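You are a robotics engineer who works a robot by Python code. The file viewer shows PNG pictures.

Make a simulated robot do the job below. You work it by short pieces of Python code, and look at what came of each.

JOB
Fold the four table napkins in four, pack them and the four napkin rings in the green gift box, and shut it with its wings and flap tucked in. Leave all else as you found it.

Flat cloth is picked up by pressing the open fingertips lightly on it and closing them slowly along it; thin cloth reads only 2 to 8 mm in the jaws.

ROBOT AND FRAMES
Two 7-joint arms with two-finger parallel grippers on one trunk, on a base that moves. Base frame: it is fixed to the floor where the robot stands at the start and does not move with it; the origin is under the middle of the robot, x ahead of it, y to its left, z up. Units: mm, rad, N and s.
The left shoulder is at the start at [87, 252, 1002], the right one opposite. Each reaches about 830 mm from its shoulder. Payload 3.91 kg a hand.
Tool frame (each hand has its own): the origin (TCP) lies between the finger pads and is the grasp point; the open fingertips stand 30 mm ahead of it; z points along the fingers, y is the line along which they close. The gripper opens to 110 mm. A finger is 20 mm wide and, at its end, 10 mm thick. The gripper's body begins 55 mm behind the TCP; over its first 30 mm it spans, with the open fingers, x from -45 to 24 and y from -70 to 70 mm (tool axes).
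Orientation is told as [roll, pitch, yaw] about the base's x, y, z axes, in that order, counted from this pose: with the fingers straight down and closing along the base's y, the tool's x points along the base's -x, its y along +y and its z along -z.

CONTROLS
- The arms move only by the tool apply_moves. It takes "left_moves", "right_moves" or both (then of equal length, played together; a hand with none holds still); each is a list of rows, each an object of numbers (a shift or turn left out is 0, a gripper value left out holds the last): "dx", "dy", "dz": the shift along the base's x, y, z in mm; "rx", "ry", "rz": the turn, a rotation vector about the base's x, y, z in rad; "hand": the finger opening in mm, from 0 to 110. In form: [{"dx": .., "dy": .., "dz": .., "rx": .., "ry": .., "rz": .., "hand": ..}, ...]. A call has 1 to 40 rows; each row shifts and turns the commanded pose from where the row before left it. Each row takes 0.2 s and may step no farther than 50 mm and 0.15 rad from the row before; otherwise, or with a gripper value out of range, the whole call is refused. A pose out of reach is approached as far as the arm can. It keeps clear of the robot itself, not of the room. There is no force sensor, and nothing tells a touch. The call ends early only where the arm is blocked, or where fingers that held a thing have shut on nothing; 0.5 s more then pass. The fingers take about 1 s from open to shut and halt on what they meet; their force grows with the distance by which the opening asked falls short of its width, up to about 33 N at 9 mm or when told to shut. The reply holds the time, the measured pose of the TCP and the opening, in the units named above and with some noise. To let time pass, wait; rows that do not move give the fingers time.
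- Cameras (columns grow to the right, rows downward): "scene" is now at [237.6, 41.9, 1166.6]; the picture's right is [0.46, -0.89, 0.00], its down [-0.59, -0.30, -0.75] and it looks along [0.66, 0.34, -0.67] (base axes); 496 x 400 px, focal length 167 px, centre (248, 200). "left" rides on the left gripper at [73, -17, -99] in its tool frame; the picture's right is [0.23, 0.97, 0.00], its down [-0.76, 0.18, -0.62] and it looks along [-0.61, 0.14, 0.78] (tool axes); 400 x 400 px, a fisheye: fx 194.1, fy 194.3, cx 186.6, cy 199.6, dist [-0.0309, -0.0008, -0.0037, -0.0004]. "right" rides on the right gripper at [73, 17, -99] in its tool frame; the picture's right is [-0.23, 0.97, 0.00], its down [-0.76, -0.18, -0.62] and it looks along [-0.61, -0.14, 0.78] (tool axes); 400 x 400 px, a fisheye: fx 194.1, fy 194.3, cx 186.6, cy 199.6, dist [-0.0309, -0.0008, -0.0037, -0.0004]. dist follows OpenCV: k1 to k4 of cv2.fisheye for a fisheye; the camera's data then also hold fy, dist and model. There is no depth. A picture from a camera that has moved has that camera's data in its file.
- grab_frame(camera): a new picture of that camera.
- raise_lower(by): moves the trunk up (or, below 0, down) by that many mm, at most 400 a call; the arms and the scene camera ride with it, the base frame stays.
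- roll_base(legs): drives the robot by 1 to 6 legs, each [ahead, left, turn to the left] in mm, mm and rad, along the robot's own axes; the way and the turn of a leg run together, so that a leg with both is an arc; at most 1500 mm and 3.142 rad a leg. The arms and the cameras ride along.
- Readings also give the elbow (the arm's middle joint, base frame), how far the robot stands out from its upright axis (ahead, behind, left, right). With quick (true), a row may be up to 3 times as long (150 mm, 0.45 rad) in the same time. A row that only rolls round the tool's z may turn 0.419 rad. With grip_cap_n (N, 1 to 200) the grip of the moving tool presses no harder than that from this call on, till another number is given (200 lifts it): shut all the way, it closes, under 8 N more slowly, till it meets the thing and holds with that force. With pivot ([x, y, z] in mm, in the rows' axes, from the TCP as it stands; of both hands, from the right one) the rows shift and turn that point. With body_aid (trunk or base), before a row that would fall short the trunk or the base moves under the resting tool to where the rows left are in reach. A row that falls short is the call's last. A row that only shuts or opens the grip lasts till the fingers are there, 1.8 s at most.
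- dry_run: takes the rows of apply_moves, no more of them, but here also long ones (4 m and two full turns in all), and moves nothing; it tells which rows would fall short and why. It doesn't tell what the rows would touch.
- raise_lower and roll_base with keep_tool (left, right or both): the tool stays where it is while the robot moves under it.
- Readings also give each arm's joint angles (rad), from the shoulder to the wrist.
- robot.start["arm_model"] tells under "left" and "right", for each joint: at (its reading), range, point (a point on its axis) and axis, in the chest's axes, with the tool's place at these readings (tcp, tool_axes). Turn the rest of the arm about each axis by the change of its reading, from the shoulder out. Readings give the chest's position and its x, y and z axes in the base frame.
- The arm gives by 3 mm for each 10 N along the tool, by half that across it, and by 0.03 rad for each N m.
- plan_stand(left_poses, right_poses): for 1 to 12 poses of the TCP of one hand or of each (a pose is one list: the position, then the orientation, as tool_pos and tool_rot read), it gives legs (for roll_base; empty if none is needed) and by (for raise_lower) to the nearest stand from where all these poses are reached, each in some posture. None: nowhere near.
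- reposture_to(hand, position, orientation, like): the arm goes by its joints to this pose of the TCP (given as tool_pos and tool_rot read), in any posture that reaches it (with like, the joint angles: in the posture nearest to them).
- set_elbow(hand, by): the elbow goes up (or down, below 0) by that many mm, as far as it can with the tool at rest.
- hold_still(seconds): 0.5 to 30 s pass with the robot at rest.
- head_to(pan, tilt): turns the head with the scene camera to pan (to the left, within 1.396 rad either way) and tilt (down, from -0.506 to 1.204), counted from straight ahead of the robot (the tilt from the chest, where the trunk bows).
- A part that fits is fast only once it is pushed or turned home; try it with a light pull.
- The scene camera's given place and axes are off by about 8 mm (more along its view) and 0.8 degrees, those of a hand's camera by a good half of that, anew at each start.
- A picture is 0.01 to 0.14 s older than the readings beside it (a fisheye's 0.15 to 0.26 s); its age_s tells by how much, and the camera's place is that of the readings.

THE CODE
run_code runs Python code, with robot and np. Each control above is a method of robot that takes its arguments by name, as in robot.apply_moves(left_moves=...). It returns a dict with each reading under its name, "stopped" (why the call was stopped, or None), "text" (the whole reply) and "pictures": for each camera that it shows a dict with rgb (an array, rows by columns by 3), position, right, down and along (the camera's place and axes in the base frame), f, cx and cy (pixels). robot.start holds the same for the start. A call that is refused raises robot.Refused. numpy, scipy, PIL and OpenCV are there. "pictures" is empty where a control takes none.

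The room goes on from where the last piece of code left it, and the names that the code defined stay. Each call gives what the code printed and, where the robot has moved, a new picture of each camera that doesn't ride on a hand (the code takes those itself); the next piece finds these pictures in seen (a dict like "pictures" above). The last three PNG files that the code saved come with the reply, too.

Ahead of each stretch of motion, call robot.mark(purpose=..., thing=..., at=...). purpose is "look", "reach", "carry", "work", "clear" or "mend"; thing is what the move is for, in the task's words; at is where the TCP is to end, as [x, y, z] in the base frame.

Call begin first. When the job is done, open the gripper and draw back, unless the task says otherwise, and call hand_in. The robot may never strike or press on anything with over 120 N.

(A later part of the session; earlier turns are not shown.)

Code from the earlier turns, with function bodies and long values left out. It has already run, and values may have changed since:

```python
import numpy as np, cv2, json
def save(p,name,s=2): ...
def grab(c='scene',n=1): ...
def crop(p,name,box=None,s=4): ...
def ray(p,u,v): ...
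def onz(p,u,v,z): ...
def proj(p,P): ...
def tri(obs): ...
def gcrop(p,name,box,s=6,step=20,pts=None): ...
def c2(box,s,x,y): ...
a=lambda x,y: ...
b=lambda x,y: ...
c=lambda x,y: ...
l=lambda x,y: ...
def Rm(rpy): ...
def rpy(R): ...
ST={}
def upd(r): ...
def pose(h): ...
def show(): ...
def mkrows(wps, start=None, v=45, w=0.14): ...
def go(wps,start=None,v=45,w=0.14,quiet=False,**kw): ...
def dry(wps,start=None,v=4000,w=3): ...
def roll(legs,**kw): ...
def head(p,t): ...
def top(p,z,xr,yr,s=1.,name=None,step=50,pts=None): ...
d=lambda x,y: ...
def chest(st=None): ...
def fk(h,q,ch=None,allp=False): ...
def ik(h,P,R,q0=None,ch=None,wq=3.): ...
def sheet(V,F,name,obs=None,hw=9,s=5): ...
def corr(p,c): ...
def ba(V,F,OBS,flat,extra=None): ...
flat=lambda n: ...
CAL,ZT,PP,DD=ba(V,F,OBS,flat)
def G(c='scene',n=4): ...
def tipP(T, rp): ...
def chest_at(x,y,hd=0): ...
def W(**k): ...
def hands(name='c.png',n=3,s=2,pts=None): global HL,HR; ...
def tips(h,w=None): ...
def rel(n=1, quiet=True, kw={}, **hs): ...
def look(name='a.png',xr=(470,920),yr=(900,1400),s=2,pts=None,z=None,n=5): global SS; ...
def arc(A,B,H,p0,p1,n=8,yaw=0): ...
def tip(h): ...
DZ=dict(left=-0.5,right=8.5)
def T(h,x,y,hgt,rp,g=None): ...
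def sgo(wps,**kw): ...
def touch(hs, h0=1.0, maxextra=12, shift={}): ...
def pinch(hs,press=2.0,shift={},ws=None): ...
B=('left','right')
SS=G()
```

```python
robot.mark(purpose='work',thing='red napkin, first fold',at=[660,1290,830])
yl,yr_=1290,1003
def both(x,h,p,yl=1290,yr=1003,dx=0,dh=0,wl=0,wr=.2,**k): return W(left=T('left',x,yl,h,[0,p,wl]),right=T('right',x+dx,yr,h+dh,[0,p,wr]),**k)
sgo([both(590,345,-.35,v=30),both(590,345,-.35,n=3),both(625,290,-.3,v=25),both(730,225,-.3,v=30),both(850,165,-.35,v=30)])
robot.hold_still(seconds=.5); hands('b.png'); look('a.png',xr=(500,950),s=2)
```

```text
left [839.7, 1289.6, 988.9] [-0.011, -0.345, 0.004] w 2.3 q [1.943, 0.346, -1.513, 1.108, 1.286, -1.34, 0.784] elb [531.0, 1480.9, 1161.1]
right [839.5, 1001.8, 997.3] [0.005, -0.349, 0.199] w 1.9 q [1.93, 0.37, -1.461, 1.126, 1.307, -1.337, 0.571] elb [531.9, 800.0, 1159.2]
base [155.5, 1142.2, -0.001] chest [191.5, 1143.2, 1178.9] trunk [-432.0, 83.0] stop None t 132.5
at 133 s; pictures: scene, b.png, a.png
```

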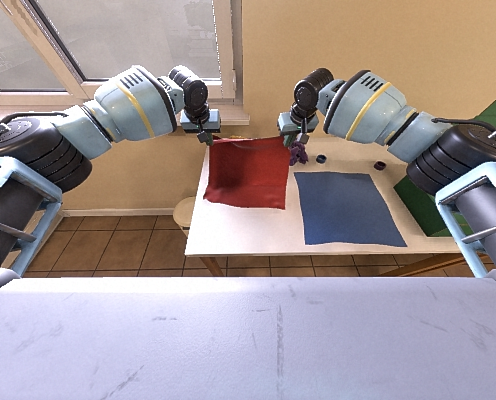

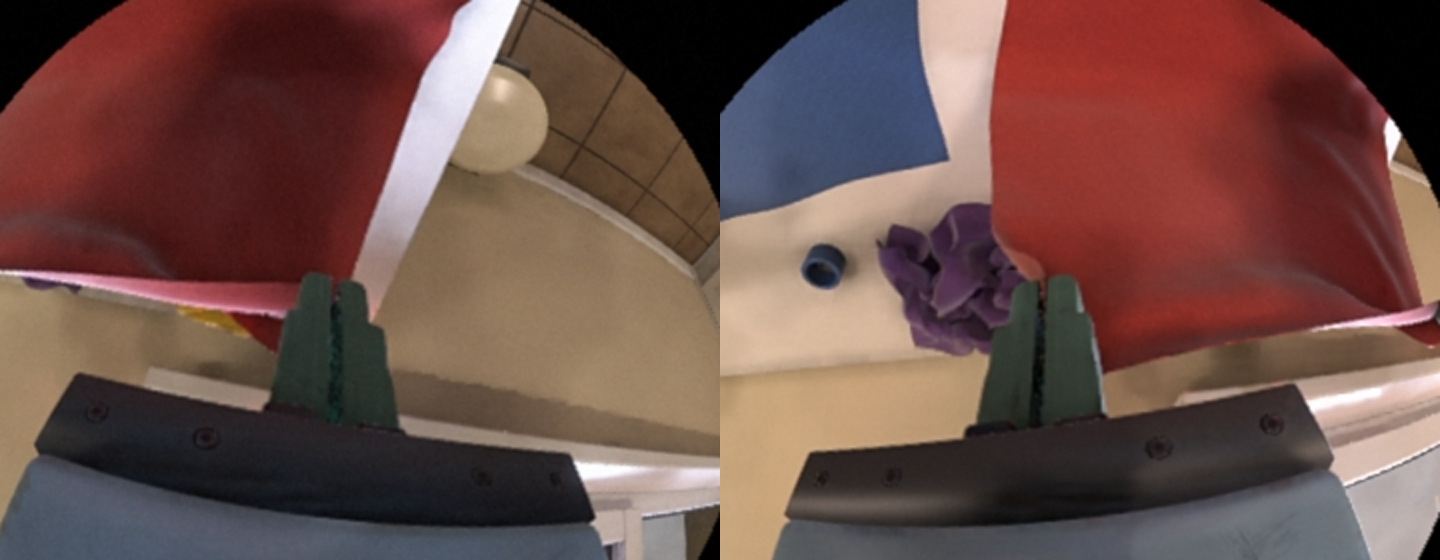

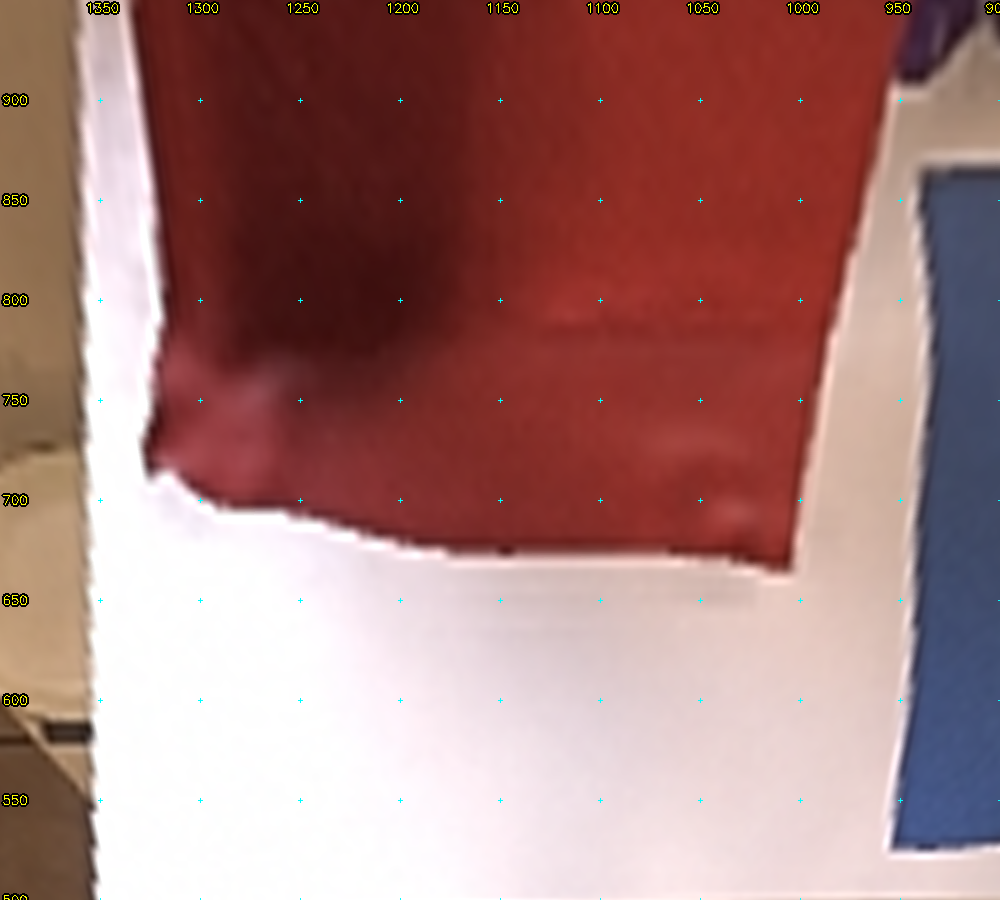

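```python
sgo([both(825,150,-.2,v=20)])
robot.hold_still(seconds=.5); hands('b.png'); look('a.png',xr=(620,900),yr=(1150,1400),s=4,n=8)
gcrop(HL,'c.png',(120,0,320,120),6,0)
```

```text
left [819.0, 1289.7, 973.8] [0.005, -0.203, -0.005] w 2.3 q [1.925, 0.321, -1.504, 1.065, 1.365, -1.443, 0.74] elb [533.0, 1473.1, 1156.1]
right [819.4, 1002.6, 983.8] [-0.007, -0.206, 0.202] w 1.9 q [1.922, 0.337, -1.463, 1.08, 1.37, -1.452, 0.545] elb [534.9, 810.8, 1156.1]
base [155.4, 1142.2, -0.001] chest [191.3, 1143.2, 1178.9] trunk [-432.0, 83.0] stop None t 134.0
at 135 s; pictures: scene, b.png, a.png, c.png
```

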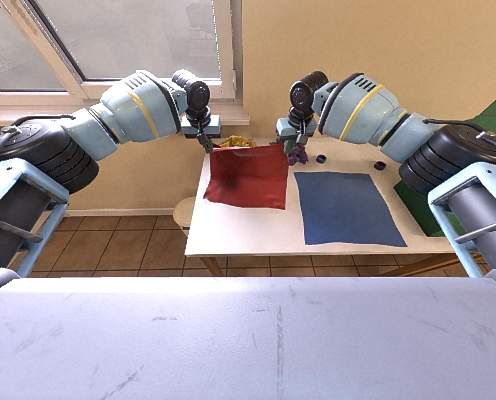

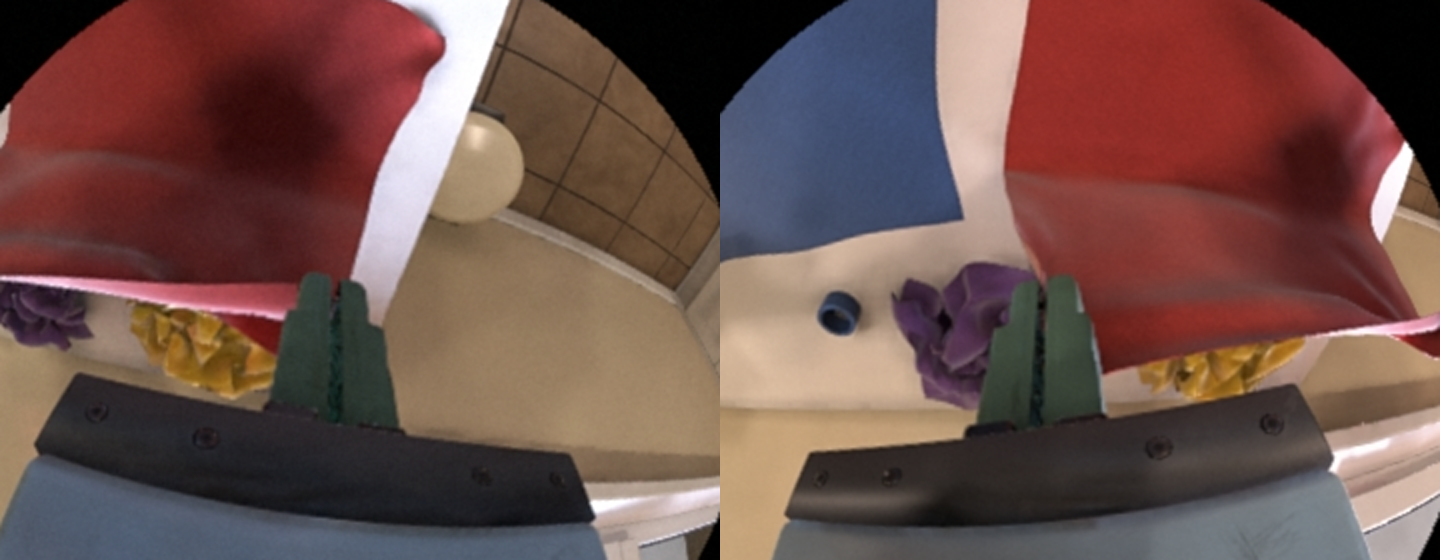

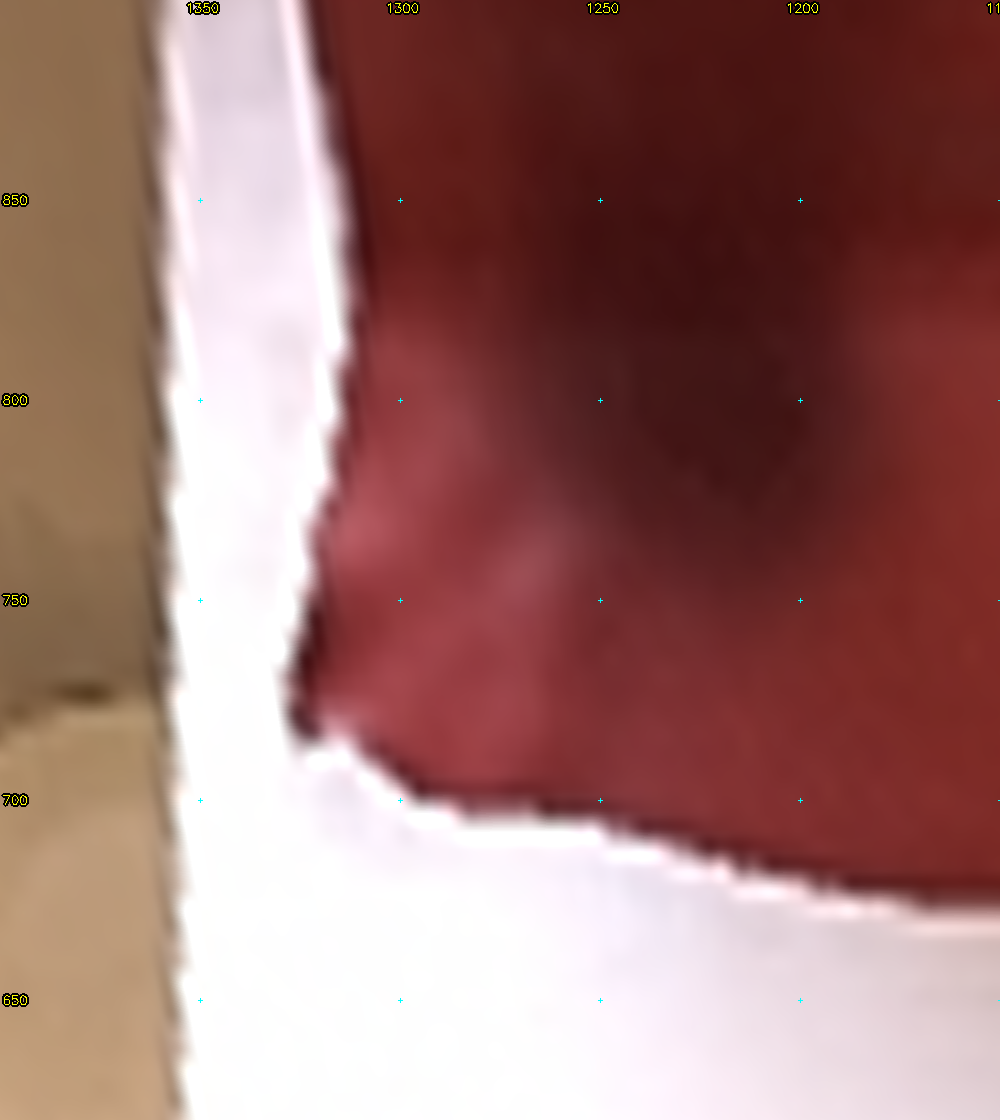

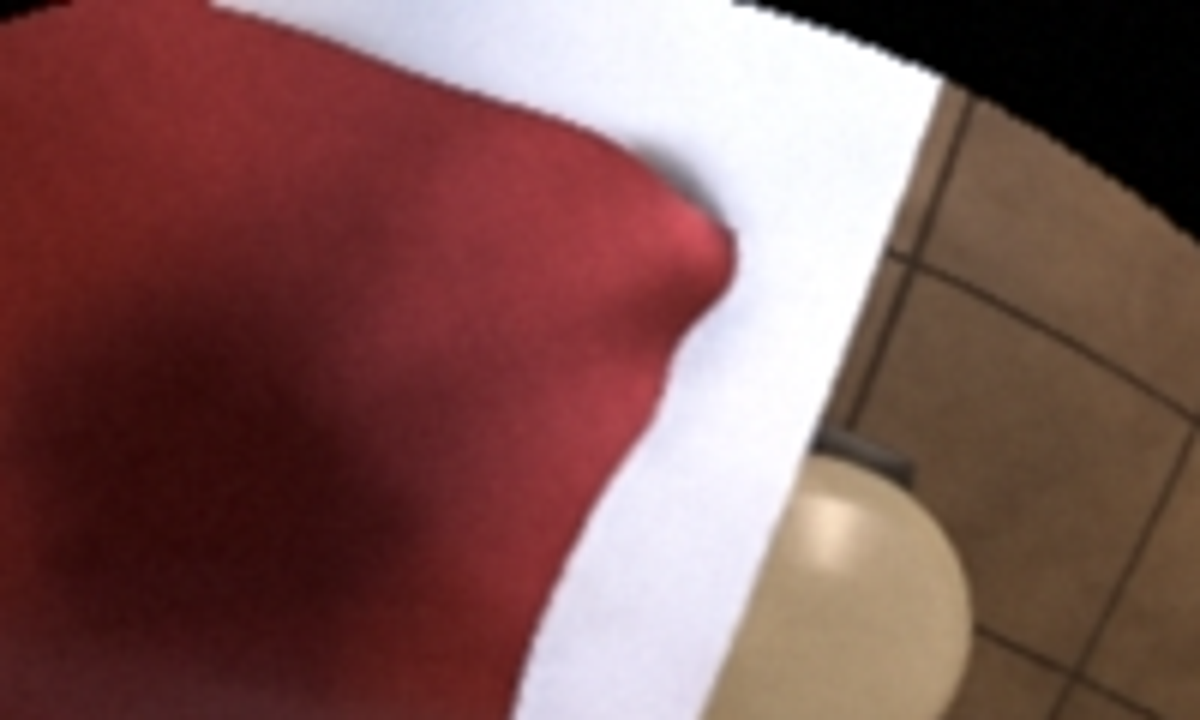

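```python
sgo([both(795,118,-.2,1295,1008,-12),both(755,72,-.15,1301,1014,-20),both(728,28,-.1,1305,1018,-26)],v=22)
robot.hold_still(seconds=.5); hands('b.png'); look('a.png',xr=(600,920),s=2.4)
```

```text
left [724.8, 1304.2, 852.5] [-0.004, -0.101, -0.001] w 2.3 q [1.747, 0.508, -1.606, 1.438, 1.306, -1.339, 0.96] elb [505.0, 1531.9, 1100.1]
right [699.3, 1017.6, 861.7] [0.005, -0.098, 0.203] w 1.9 q [1.716, 0.496, -1.552, 1.545, 1.271, -1.393, 0.873] elb [508.0, 760.1, 1091.2]
base [155.4, 1142.2, -0.001] chest [191.3, 1143.2, 1178.5] trunk [-432.0, 83.0] stop None t 136.8
at 137 s; pictures: scene, b.png, a.png
```

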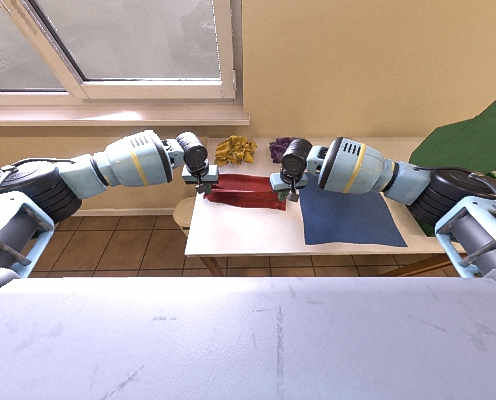

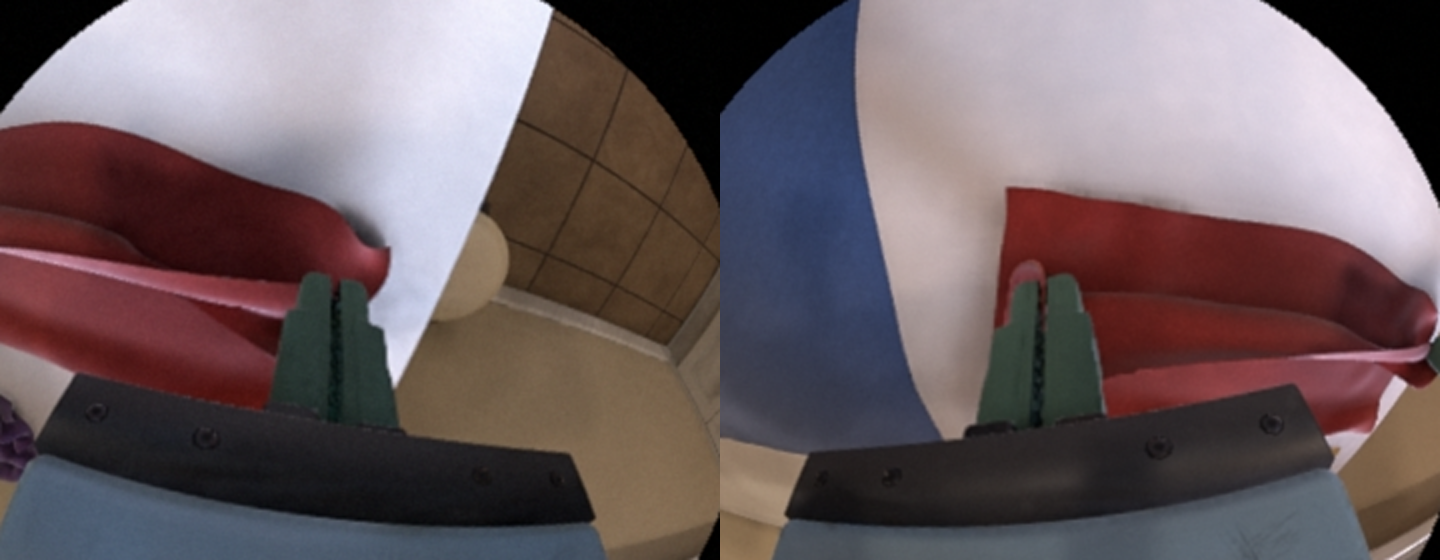

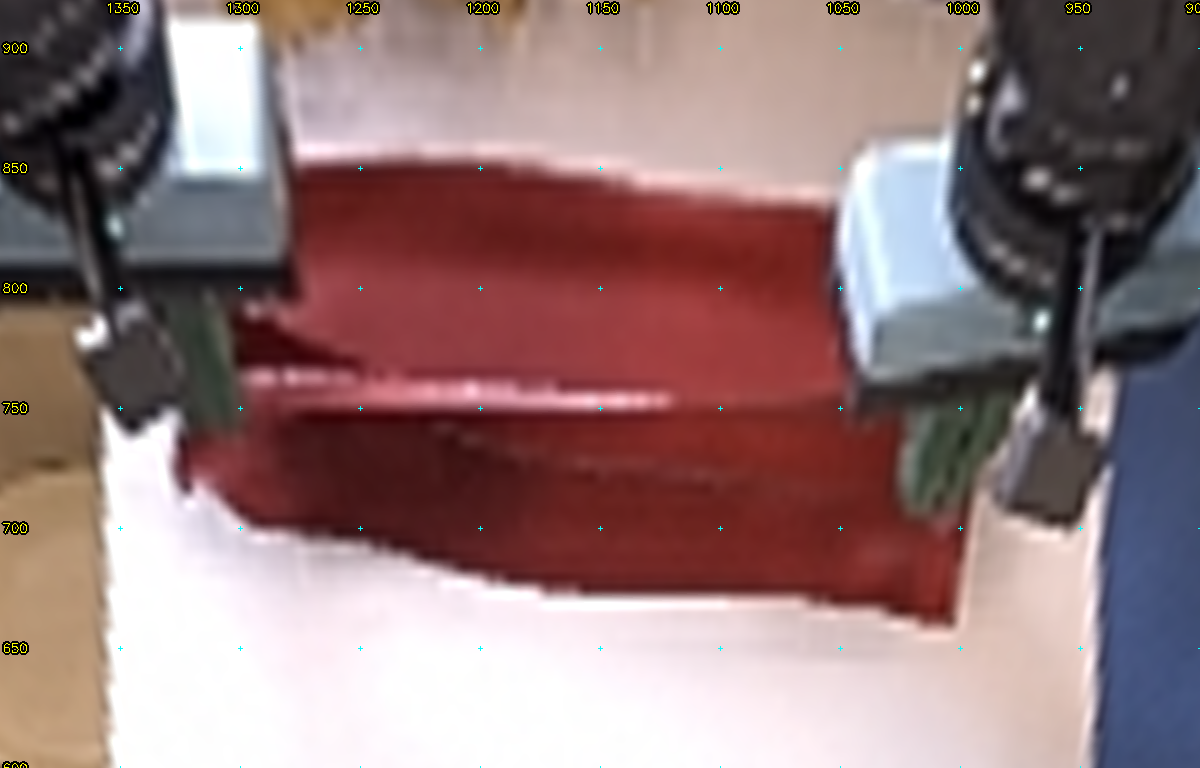

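```python
sgo([both(718,22,-.15,1305,1018,-28,wr=1.0,wl=-.1),both(712,10,-.25,1305,1018,-28,dh=2,wr=1.4,wl=-.15)],v=22)
robot.hold_still(seconds=.5); hands('b.png'); look('a.png',xr=(600,920),s=2.4)
```

```text
left [704.5, 1309.3, 833.2] [0.007, -0.248, -0.141] w 2.3 q [1.703, 0.607, -1.644, 1.635, 1.112, -1.218, 0.979] elb [487.0, 1561.1, 1089.1]
right [683.2, 1006.3, 843.9] [-0.01, -0.246, 1.384] w 1.9 q [1.686, 0.625, -1.581, 1.604, 1.414, -1.169, -0.401] elb [487.0, 722.0, 1086.9]
base [155.4, 1142.2, -0.001] chest [191.3, 1143.1, 1178.5] trunk [-432.0, 83.0] stop None t 139.7
at 140 s; pictures: scene, b.png, a.png
```

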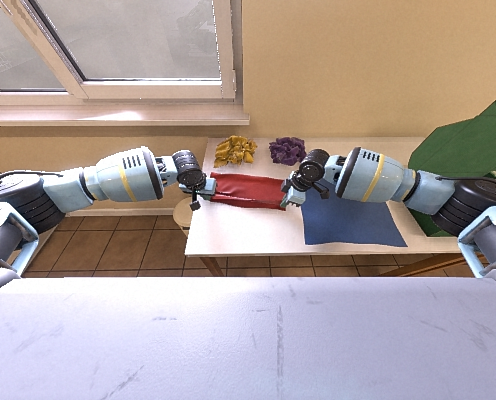

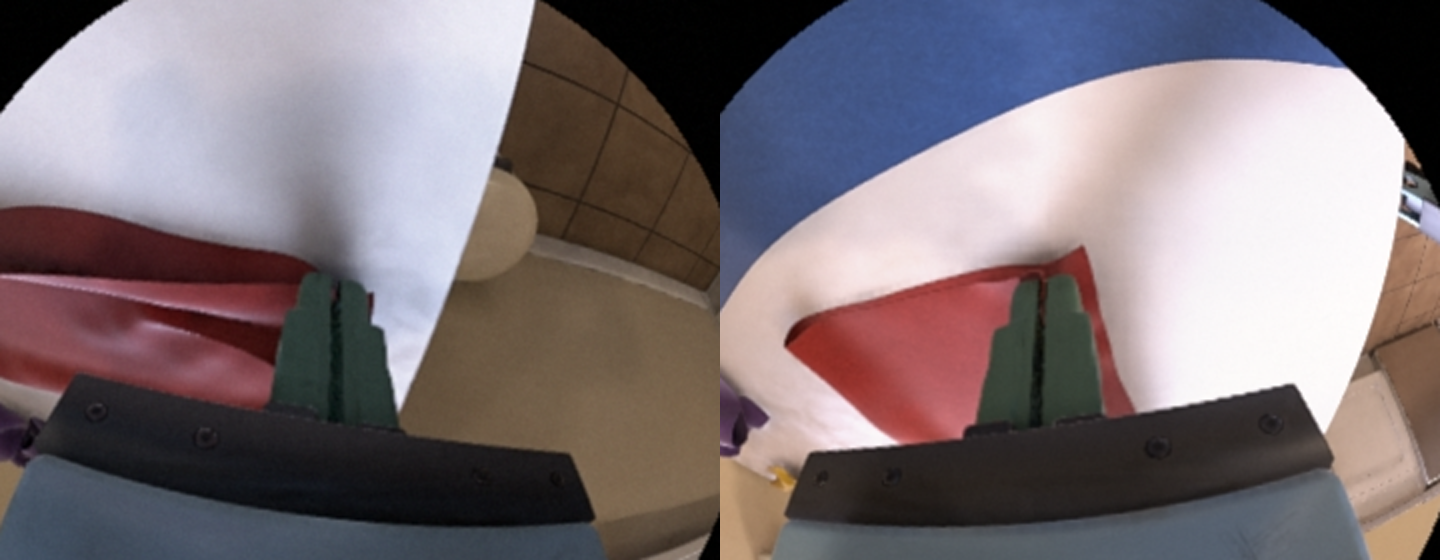

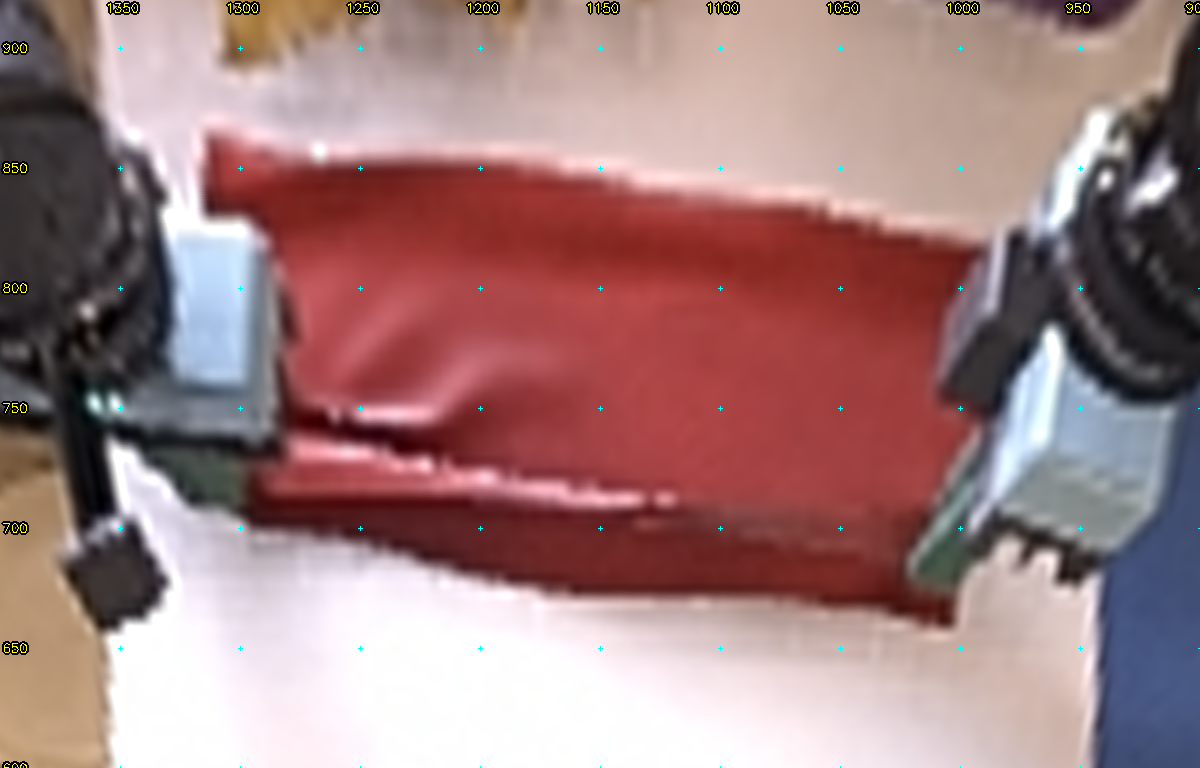

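```python
robot.mark(purpose='clear',thing='red napkin',at=[700,1330,920])
rel(3,left=(0,8,0,0,0,0,36),right=(-6,0,0,0,0,0,36))
rel(3,left=(0,15,70),right=(-10,-15,70))
robot.hold_still(seconds=.5); hands('b.png'); look('a.png',xr=(600,920),s=2.4)
```

```text
at 143 s; pictures: scene, b.png, a.png
```

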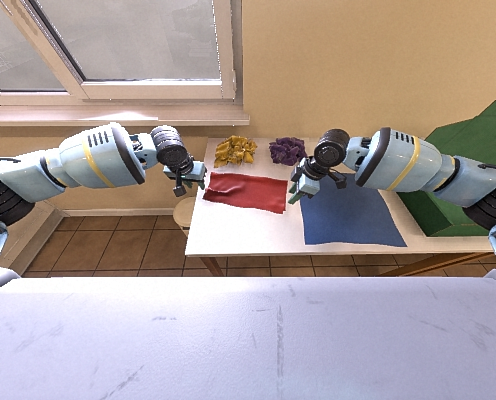

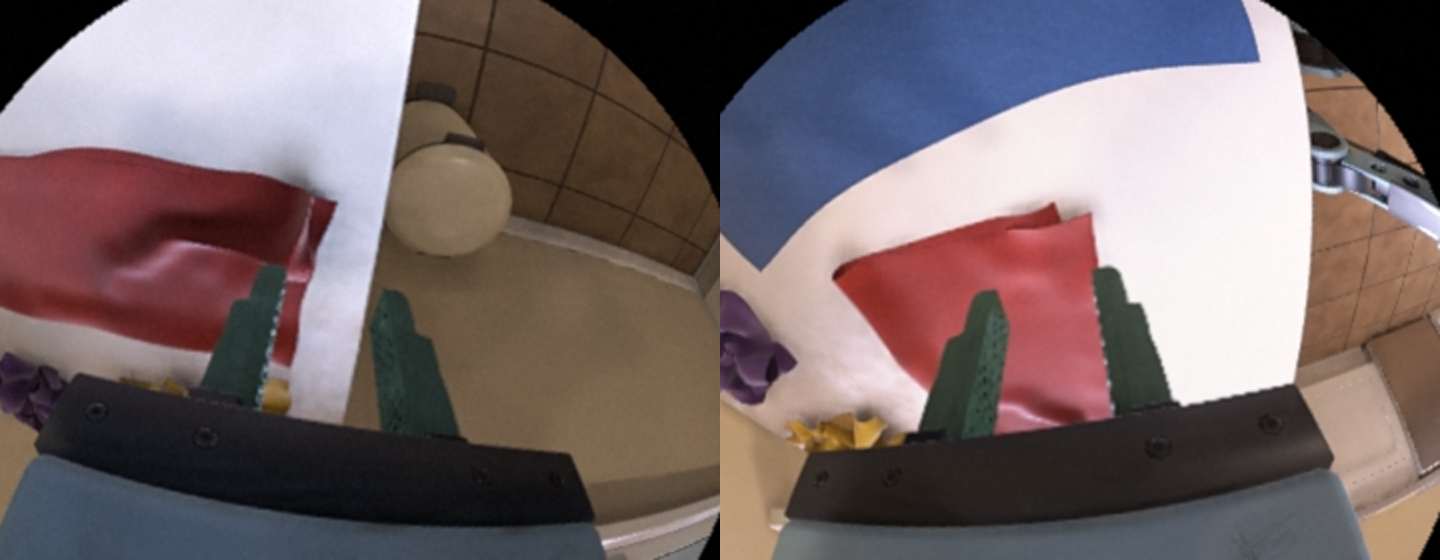

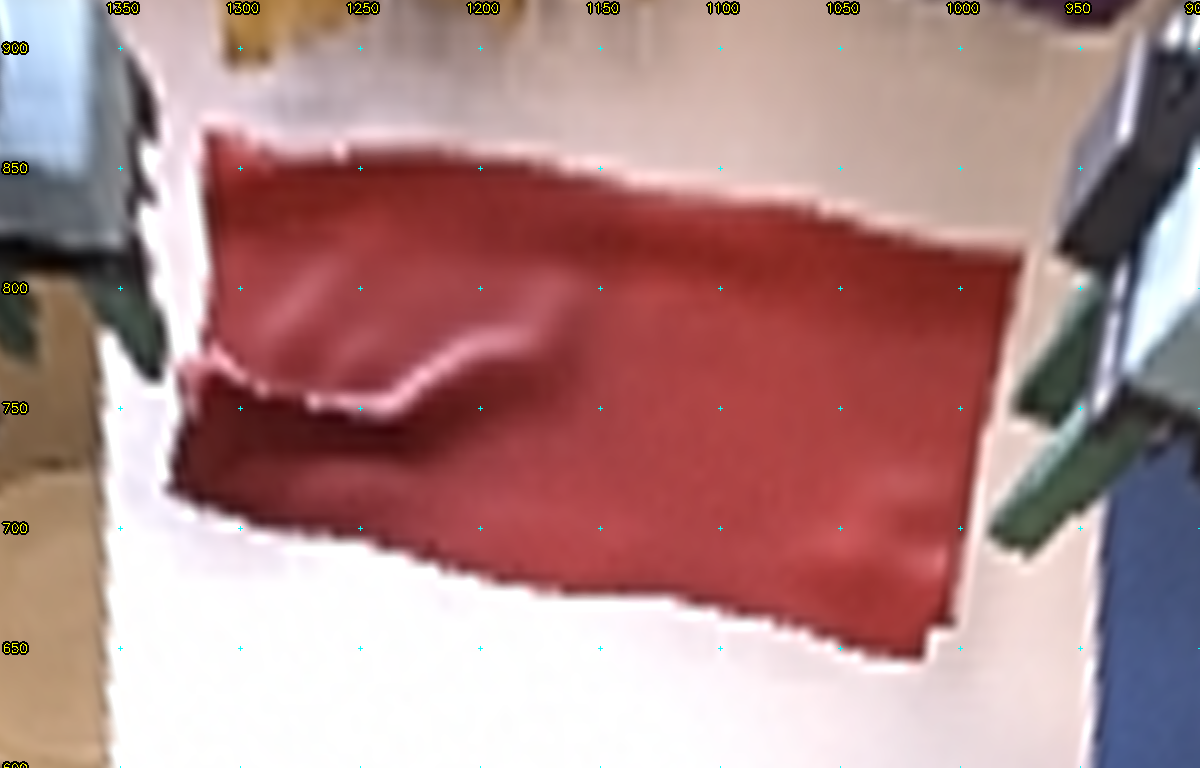

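```python
def base_to(x,y,hd,**kw):
    bx,by,bh=ST['robot x, y, heading']; th=hd-bh; a=bh+th/2; d=np.array([x-bx,y-by])
    k=1 if abs(th)<1e-6 else (th/2)/np.sin(th/2)
    return roll([[float(k*(d[0]*np.cos(a)+d[1]*np.sin(a))),float(k*(-d[0]*np.sin(a)+d[1]*np.cos(a))),float(th)]],**kw)
robot.mark(purpose='reach',thing='red napkin, middle line',at=[681,1165,828])
base_to(240,1010,0.3)
look('a.png',xr=(600,920),s=2.4)
wp=[W(left=T('left',681,1200,60,[0,0,-.155],60),right=T('right',830,1100,70,[0,0,2.5],60)),W(left=T('left',681,1165,16,[0,0,-.155],60),right=T('right',823,1146,22,[0,0,2.99],60))]
print(dry(wp))
```

```text
left [713.9, 1346.2, 903.7] [0.016, -0.244, 0.15] w 36.1 q [1.815, 0.691, -1.6, 1.728, 1.218, -1.323, 0.941] elb [426.0, 1523.2, 1125.8]
right [775.8, 1007.4, 913.3] [-0.011, -0.248, 1.676] w 35.7 q [1.794, 0.719, -1.548, 1.758, 1.494, -1.265, -0.351] elb [679.0, 669.8, 1122.7]
base [241.0, 1011.5, 0.3] chest [276.5, 1016.5, 1179.5] trunk [-432.0, 83.0] stop None t 145.0
every row is in reach
at 145 s; pictures: scene, a.png
```

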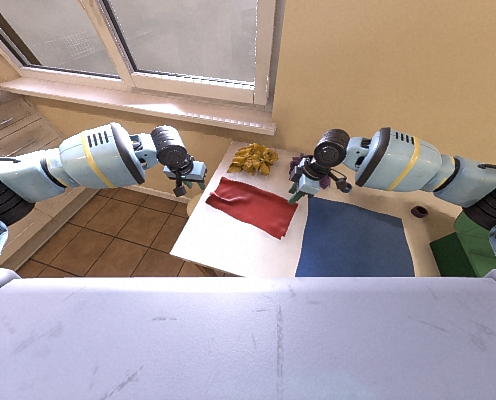

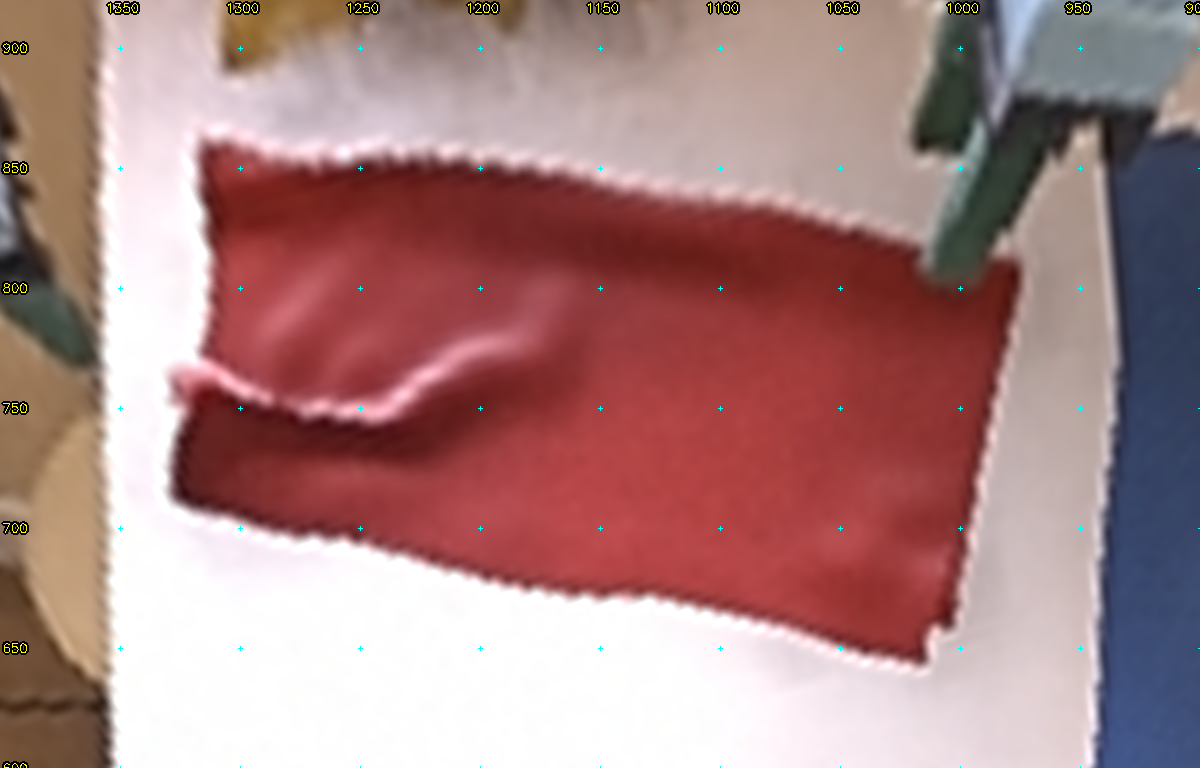

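```python
sgo(wp,v=40,w=.145)
robot.hold_still(seconds=.5); hands('b.png'); top(HL,ZT+2,(620,780),(1060,1280),5,'c.png',step=20)
```

```text
left [680.1, 1164.4, 840.5] [0.006, -0.003, -0.159] w 60.0 q [1.716, 0.272, -1.662, 1.595, 1.309, -1.422, 0.901] elb [505.9, 1413.1, 1084.0]
right [821.8, 1146.0, 855.7] [0.0, -0.003, 2.99] w 59.7 q [1.785, 0.082, -1.651, 0.949, 1.475, -1.382, -1.81] elb [680.1, 879.0, 1106.2]
base [241.1, 1011.3, 0.3] chest [276.3, 1016.4, 1179.6] trunk [-432.0, 83.0] stop None t 147.4
at 148 s; pictures: scene, b.png, c.png
```

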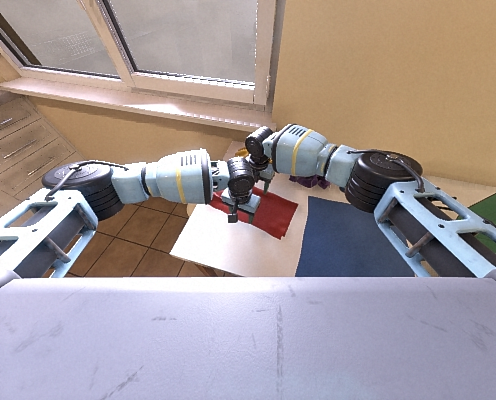

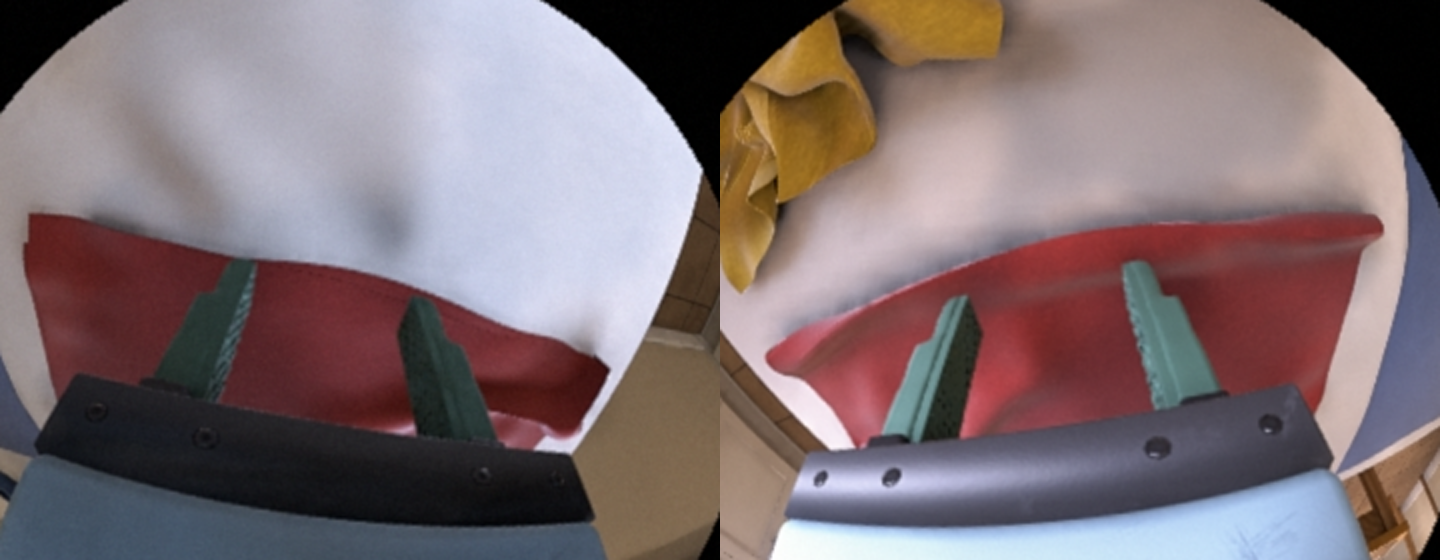

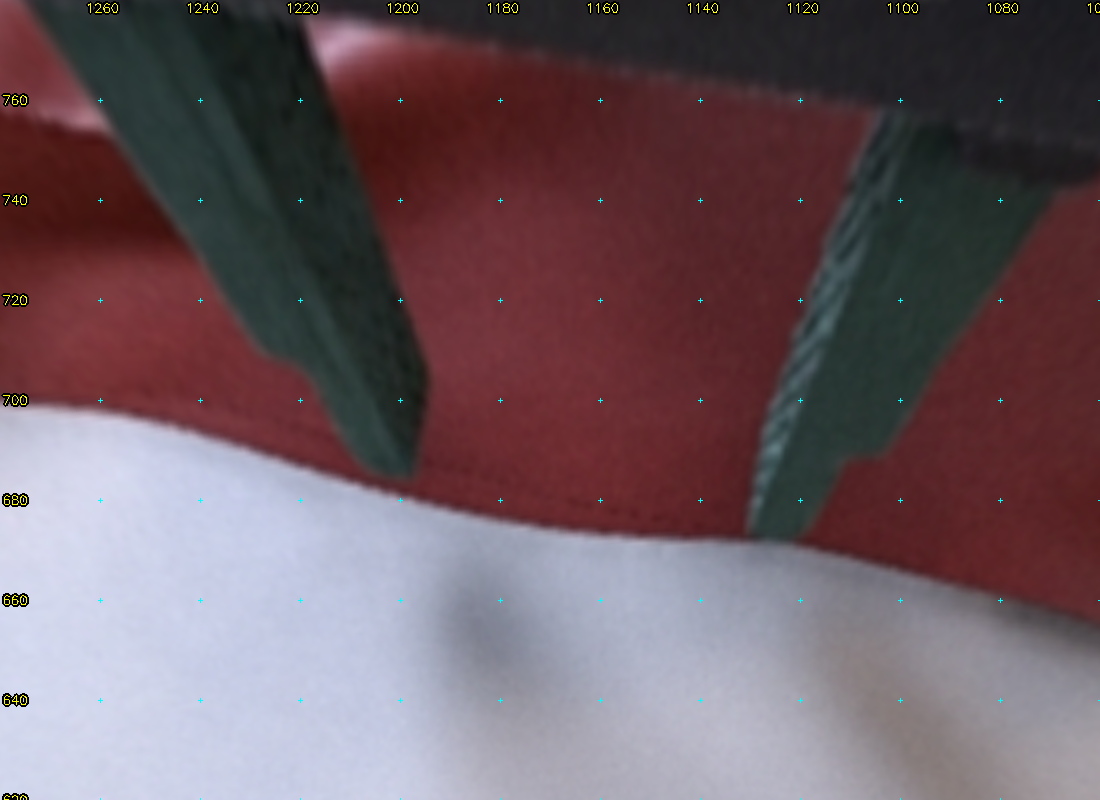

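```python
robot.mark(purpose='work',thing='red napkin, second fold',at=[683,1165,900])
touch(B,3.0,shift=dict(left=(3,0),right=(2,0)))
pinch(B,press=3.5)
robot.hold_still(seconds=.5); hands('b.png')
rel(3,False,left=(0,0,35),right=(0,0,35))
robot.hold_still(seconds=.5); hands('c.png')
```

```text
lag {'left': np.float64(1.4), 'right': np.float64(3.6)} tip h {'left': np.float64(1.9), 'right': np.float64(10.1)} extra 3
w {'left': 1.9, 'right': 4.6} None
left [683.8, 1164.7, 859.1] [0.0, 0.0, -0.152] w 1.9 q [1.749, 0.274, -1.644, 1.602, 1.346, -1.443, 0.902] elb [508.0, 1415.1, 1094.8]
right [823.8, 1146.1, 867.1] [-0.002, 0.004, 2.99] w 1.9 q [1.812, 0.087, -1.658, 0.963, 1.489, -1.393, -1.803] elb [682.1, 877.0, 1113.1]
base [241.1, 1011.3, 0.3] chest [276.4, 1016.7, 1178.9] trunk [-432.0, 83.0] stop None t 159.6
at 160 s; pictures: scene, b.png, c.png
```

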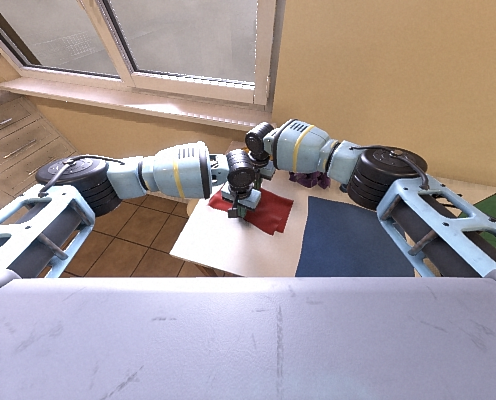

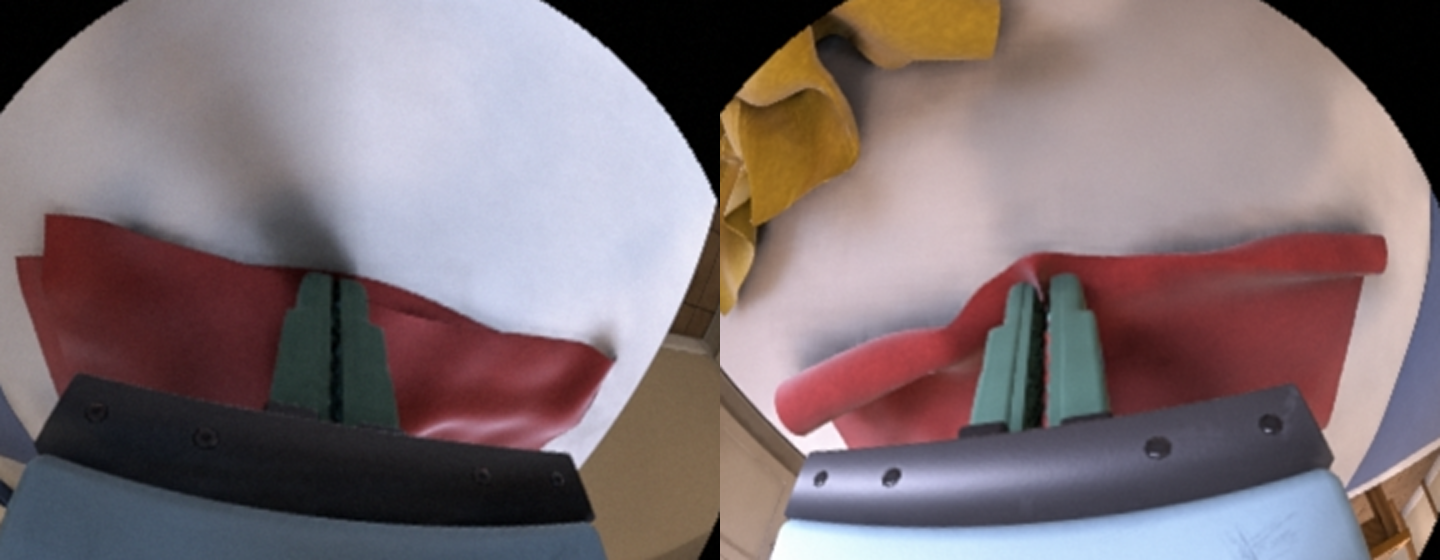

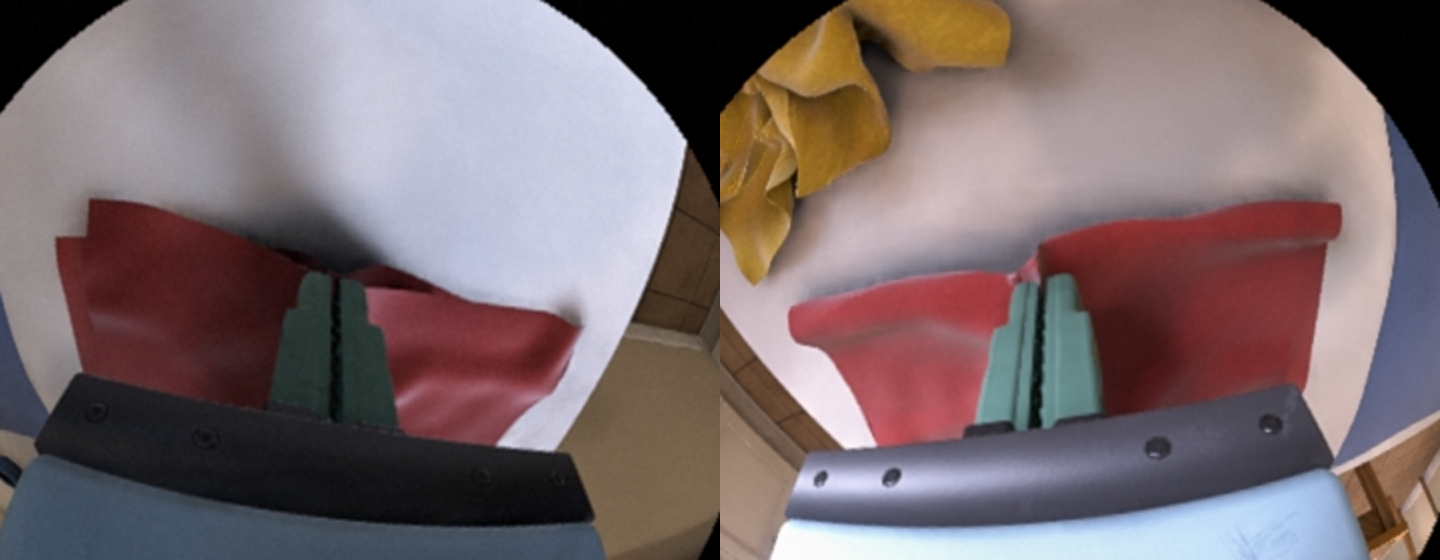

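```python
SS=G('scene',8); gcrop(SS,'a.png',(195,165,305,245),11,0); HL=G('left',8); gcrop(HL,'b.png',(100,115,300,215),7,0)
```

```text
at 160 s; pictures: a.png, b.png
```

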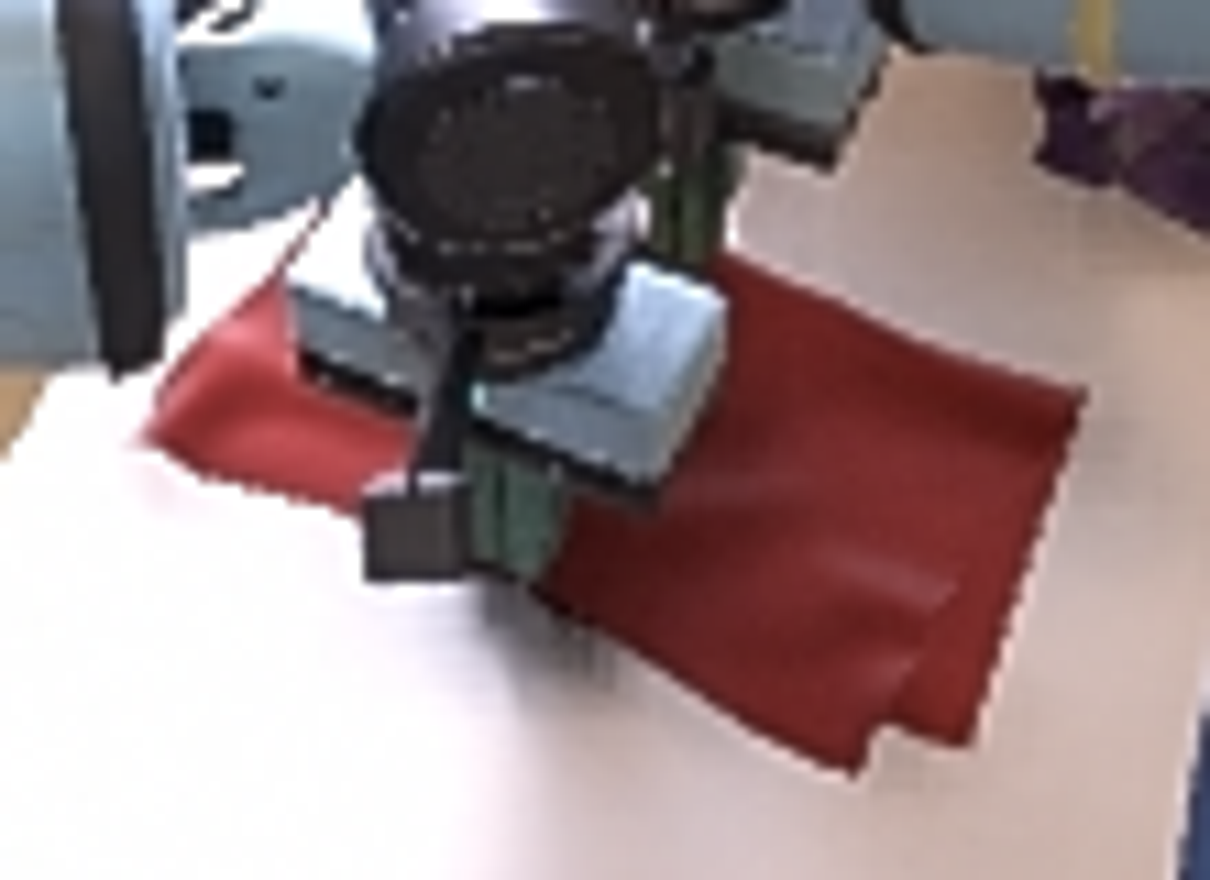

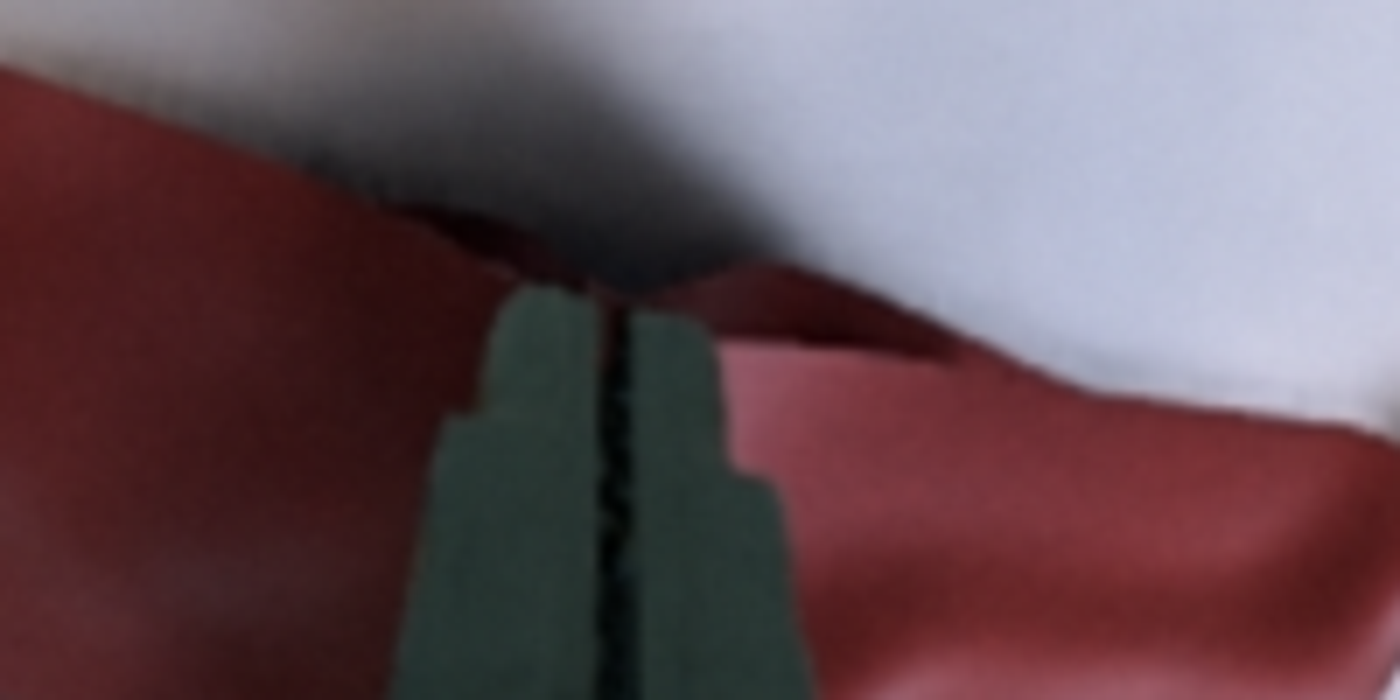

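```python
rel(3,False,left=(0,0,35),right=(0,0,35))
robot.hold_still(seconds=.5); hands('c.png')
SS=G('scene',6); gcrop(SS,'a.png',(195,165,305,245),11,0)
```

```text
left [684.3, 1164.6, 893.9] [-0.002, 0.0, -0.15] w 1.9 q [1.794, 0.284, -1.602, 1.635, 1.391, -1.499, 0.915] elb [509.9, 1419.1, 1111.0]
right [824.0, 1146.1, 902.4] [0.0, 0.004, 2.99] w 1.9 q [1.859, 0.106, -1.625, 1.009, 1.504, -1.45, -1.784] elb [686.0, 872.0, 1130.0]
base [241.1, 1011.3, 0.3] chest [276.4, 1016.6, 1179.0] trunk [-432.0, 83.0] stop None t 161.0
at 162 s; pictures: scene, c.png, a.png
```

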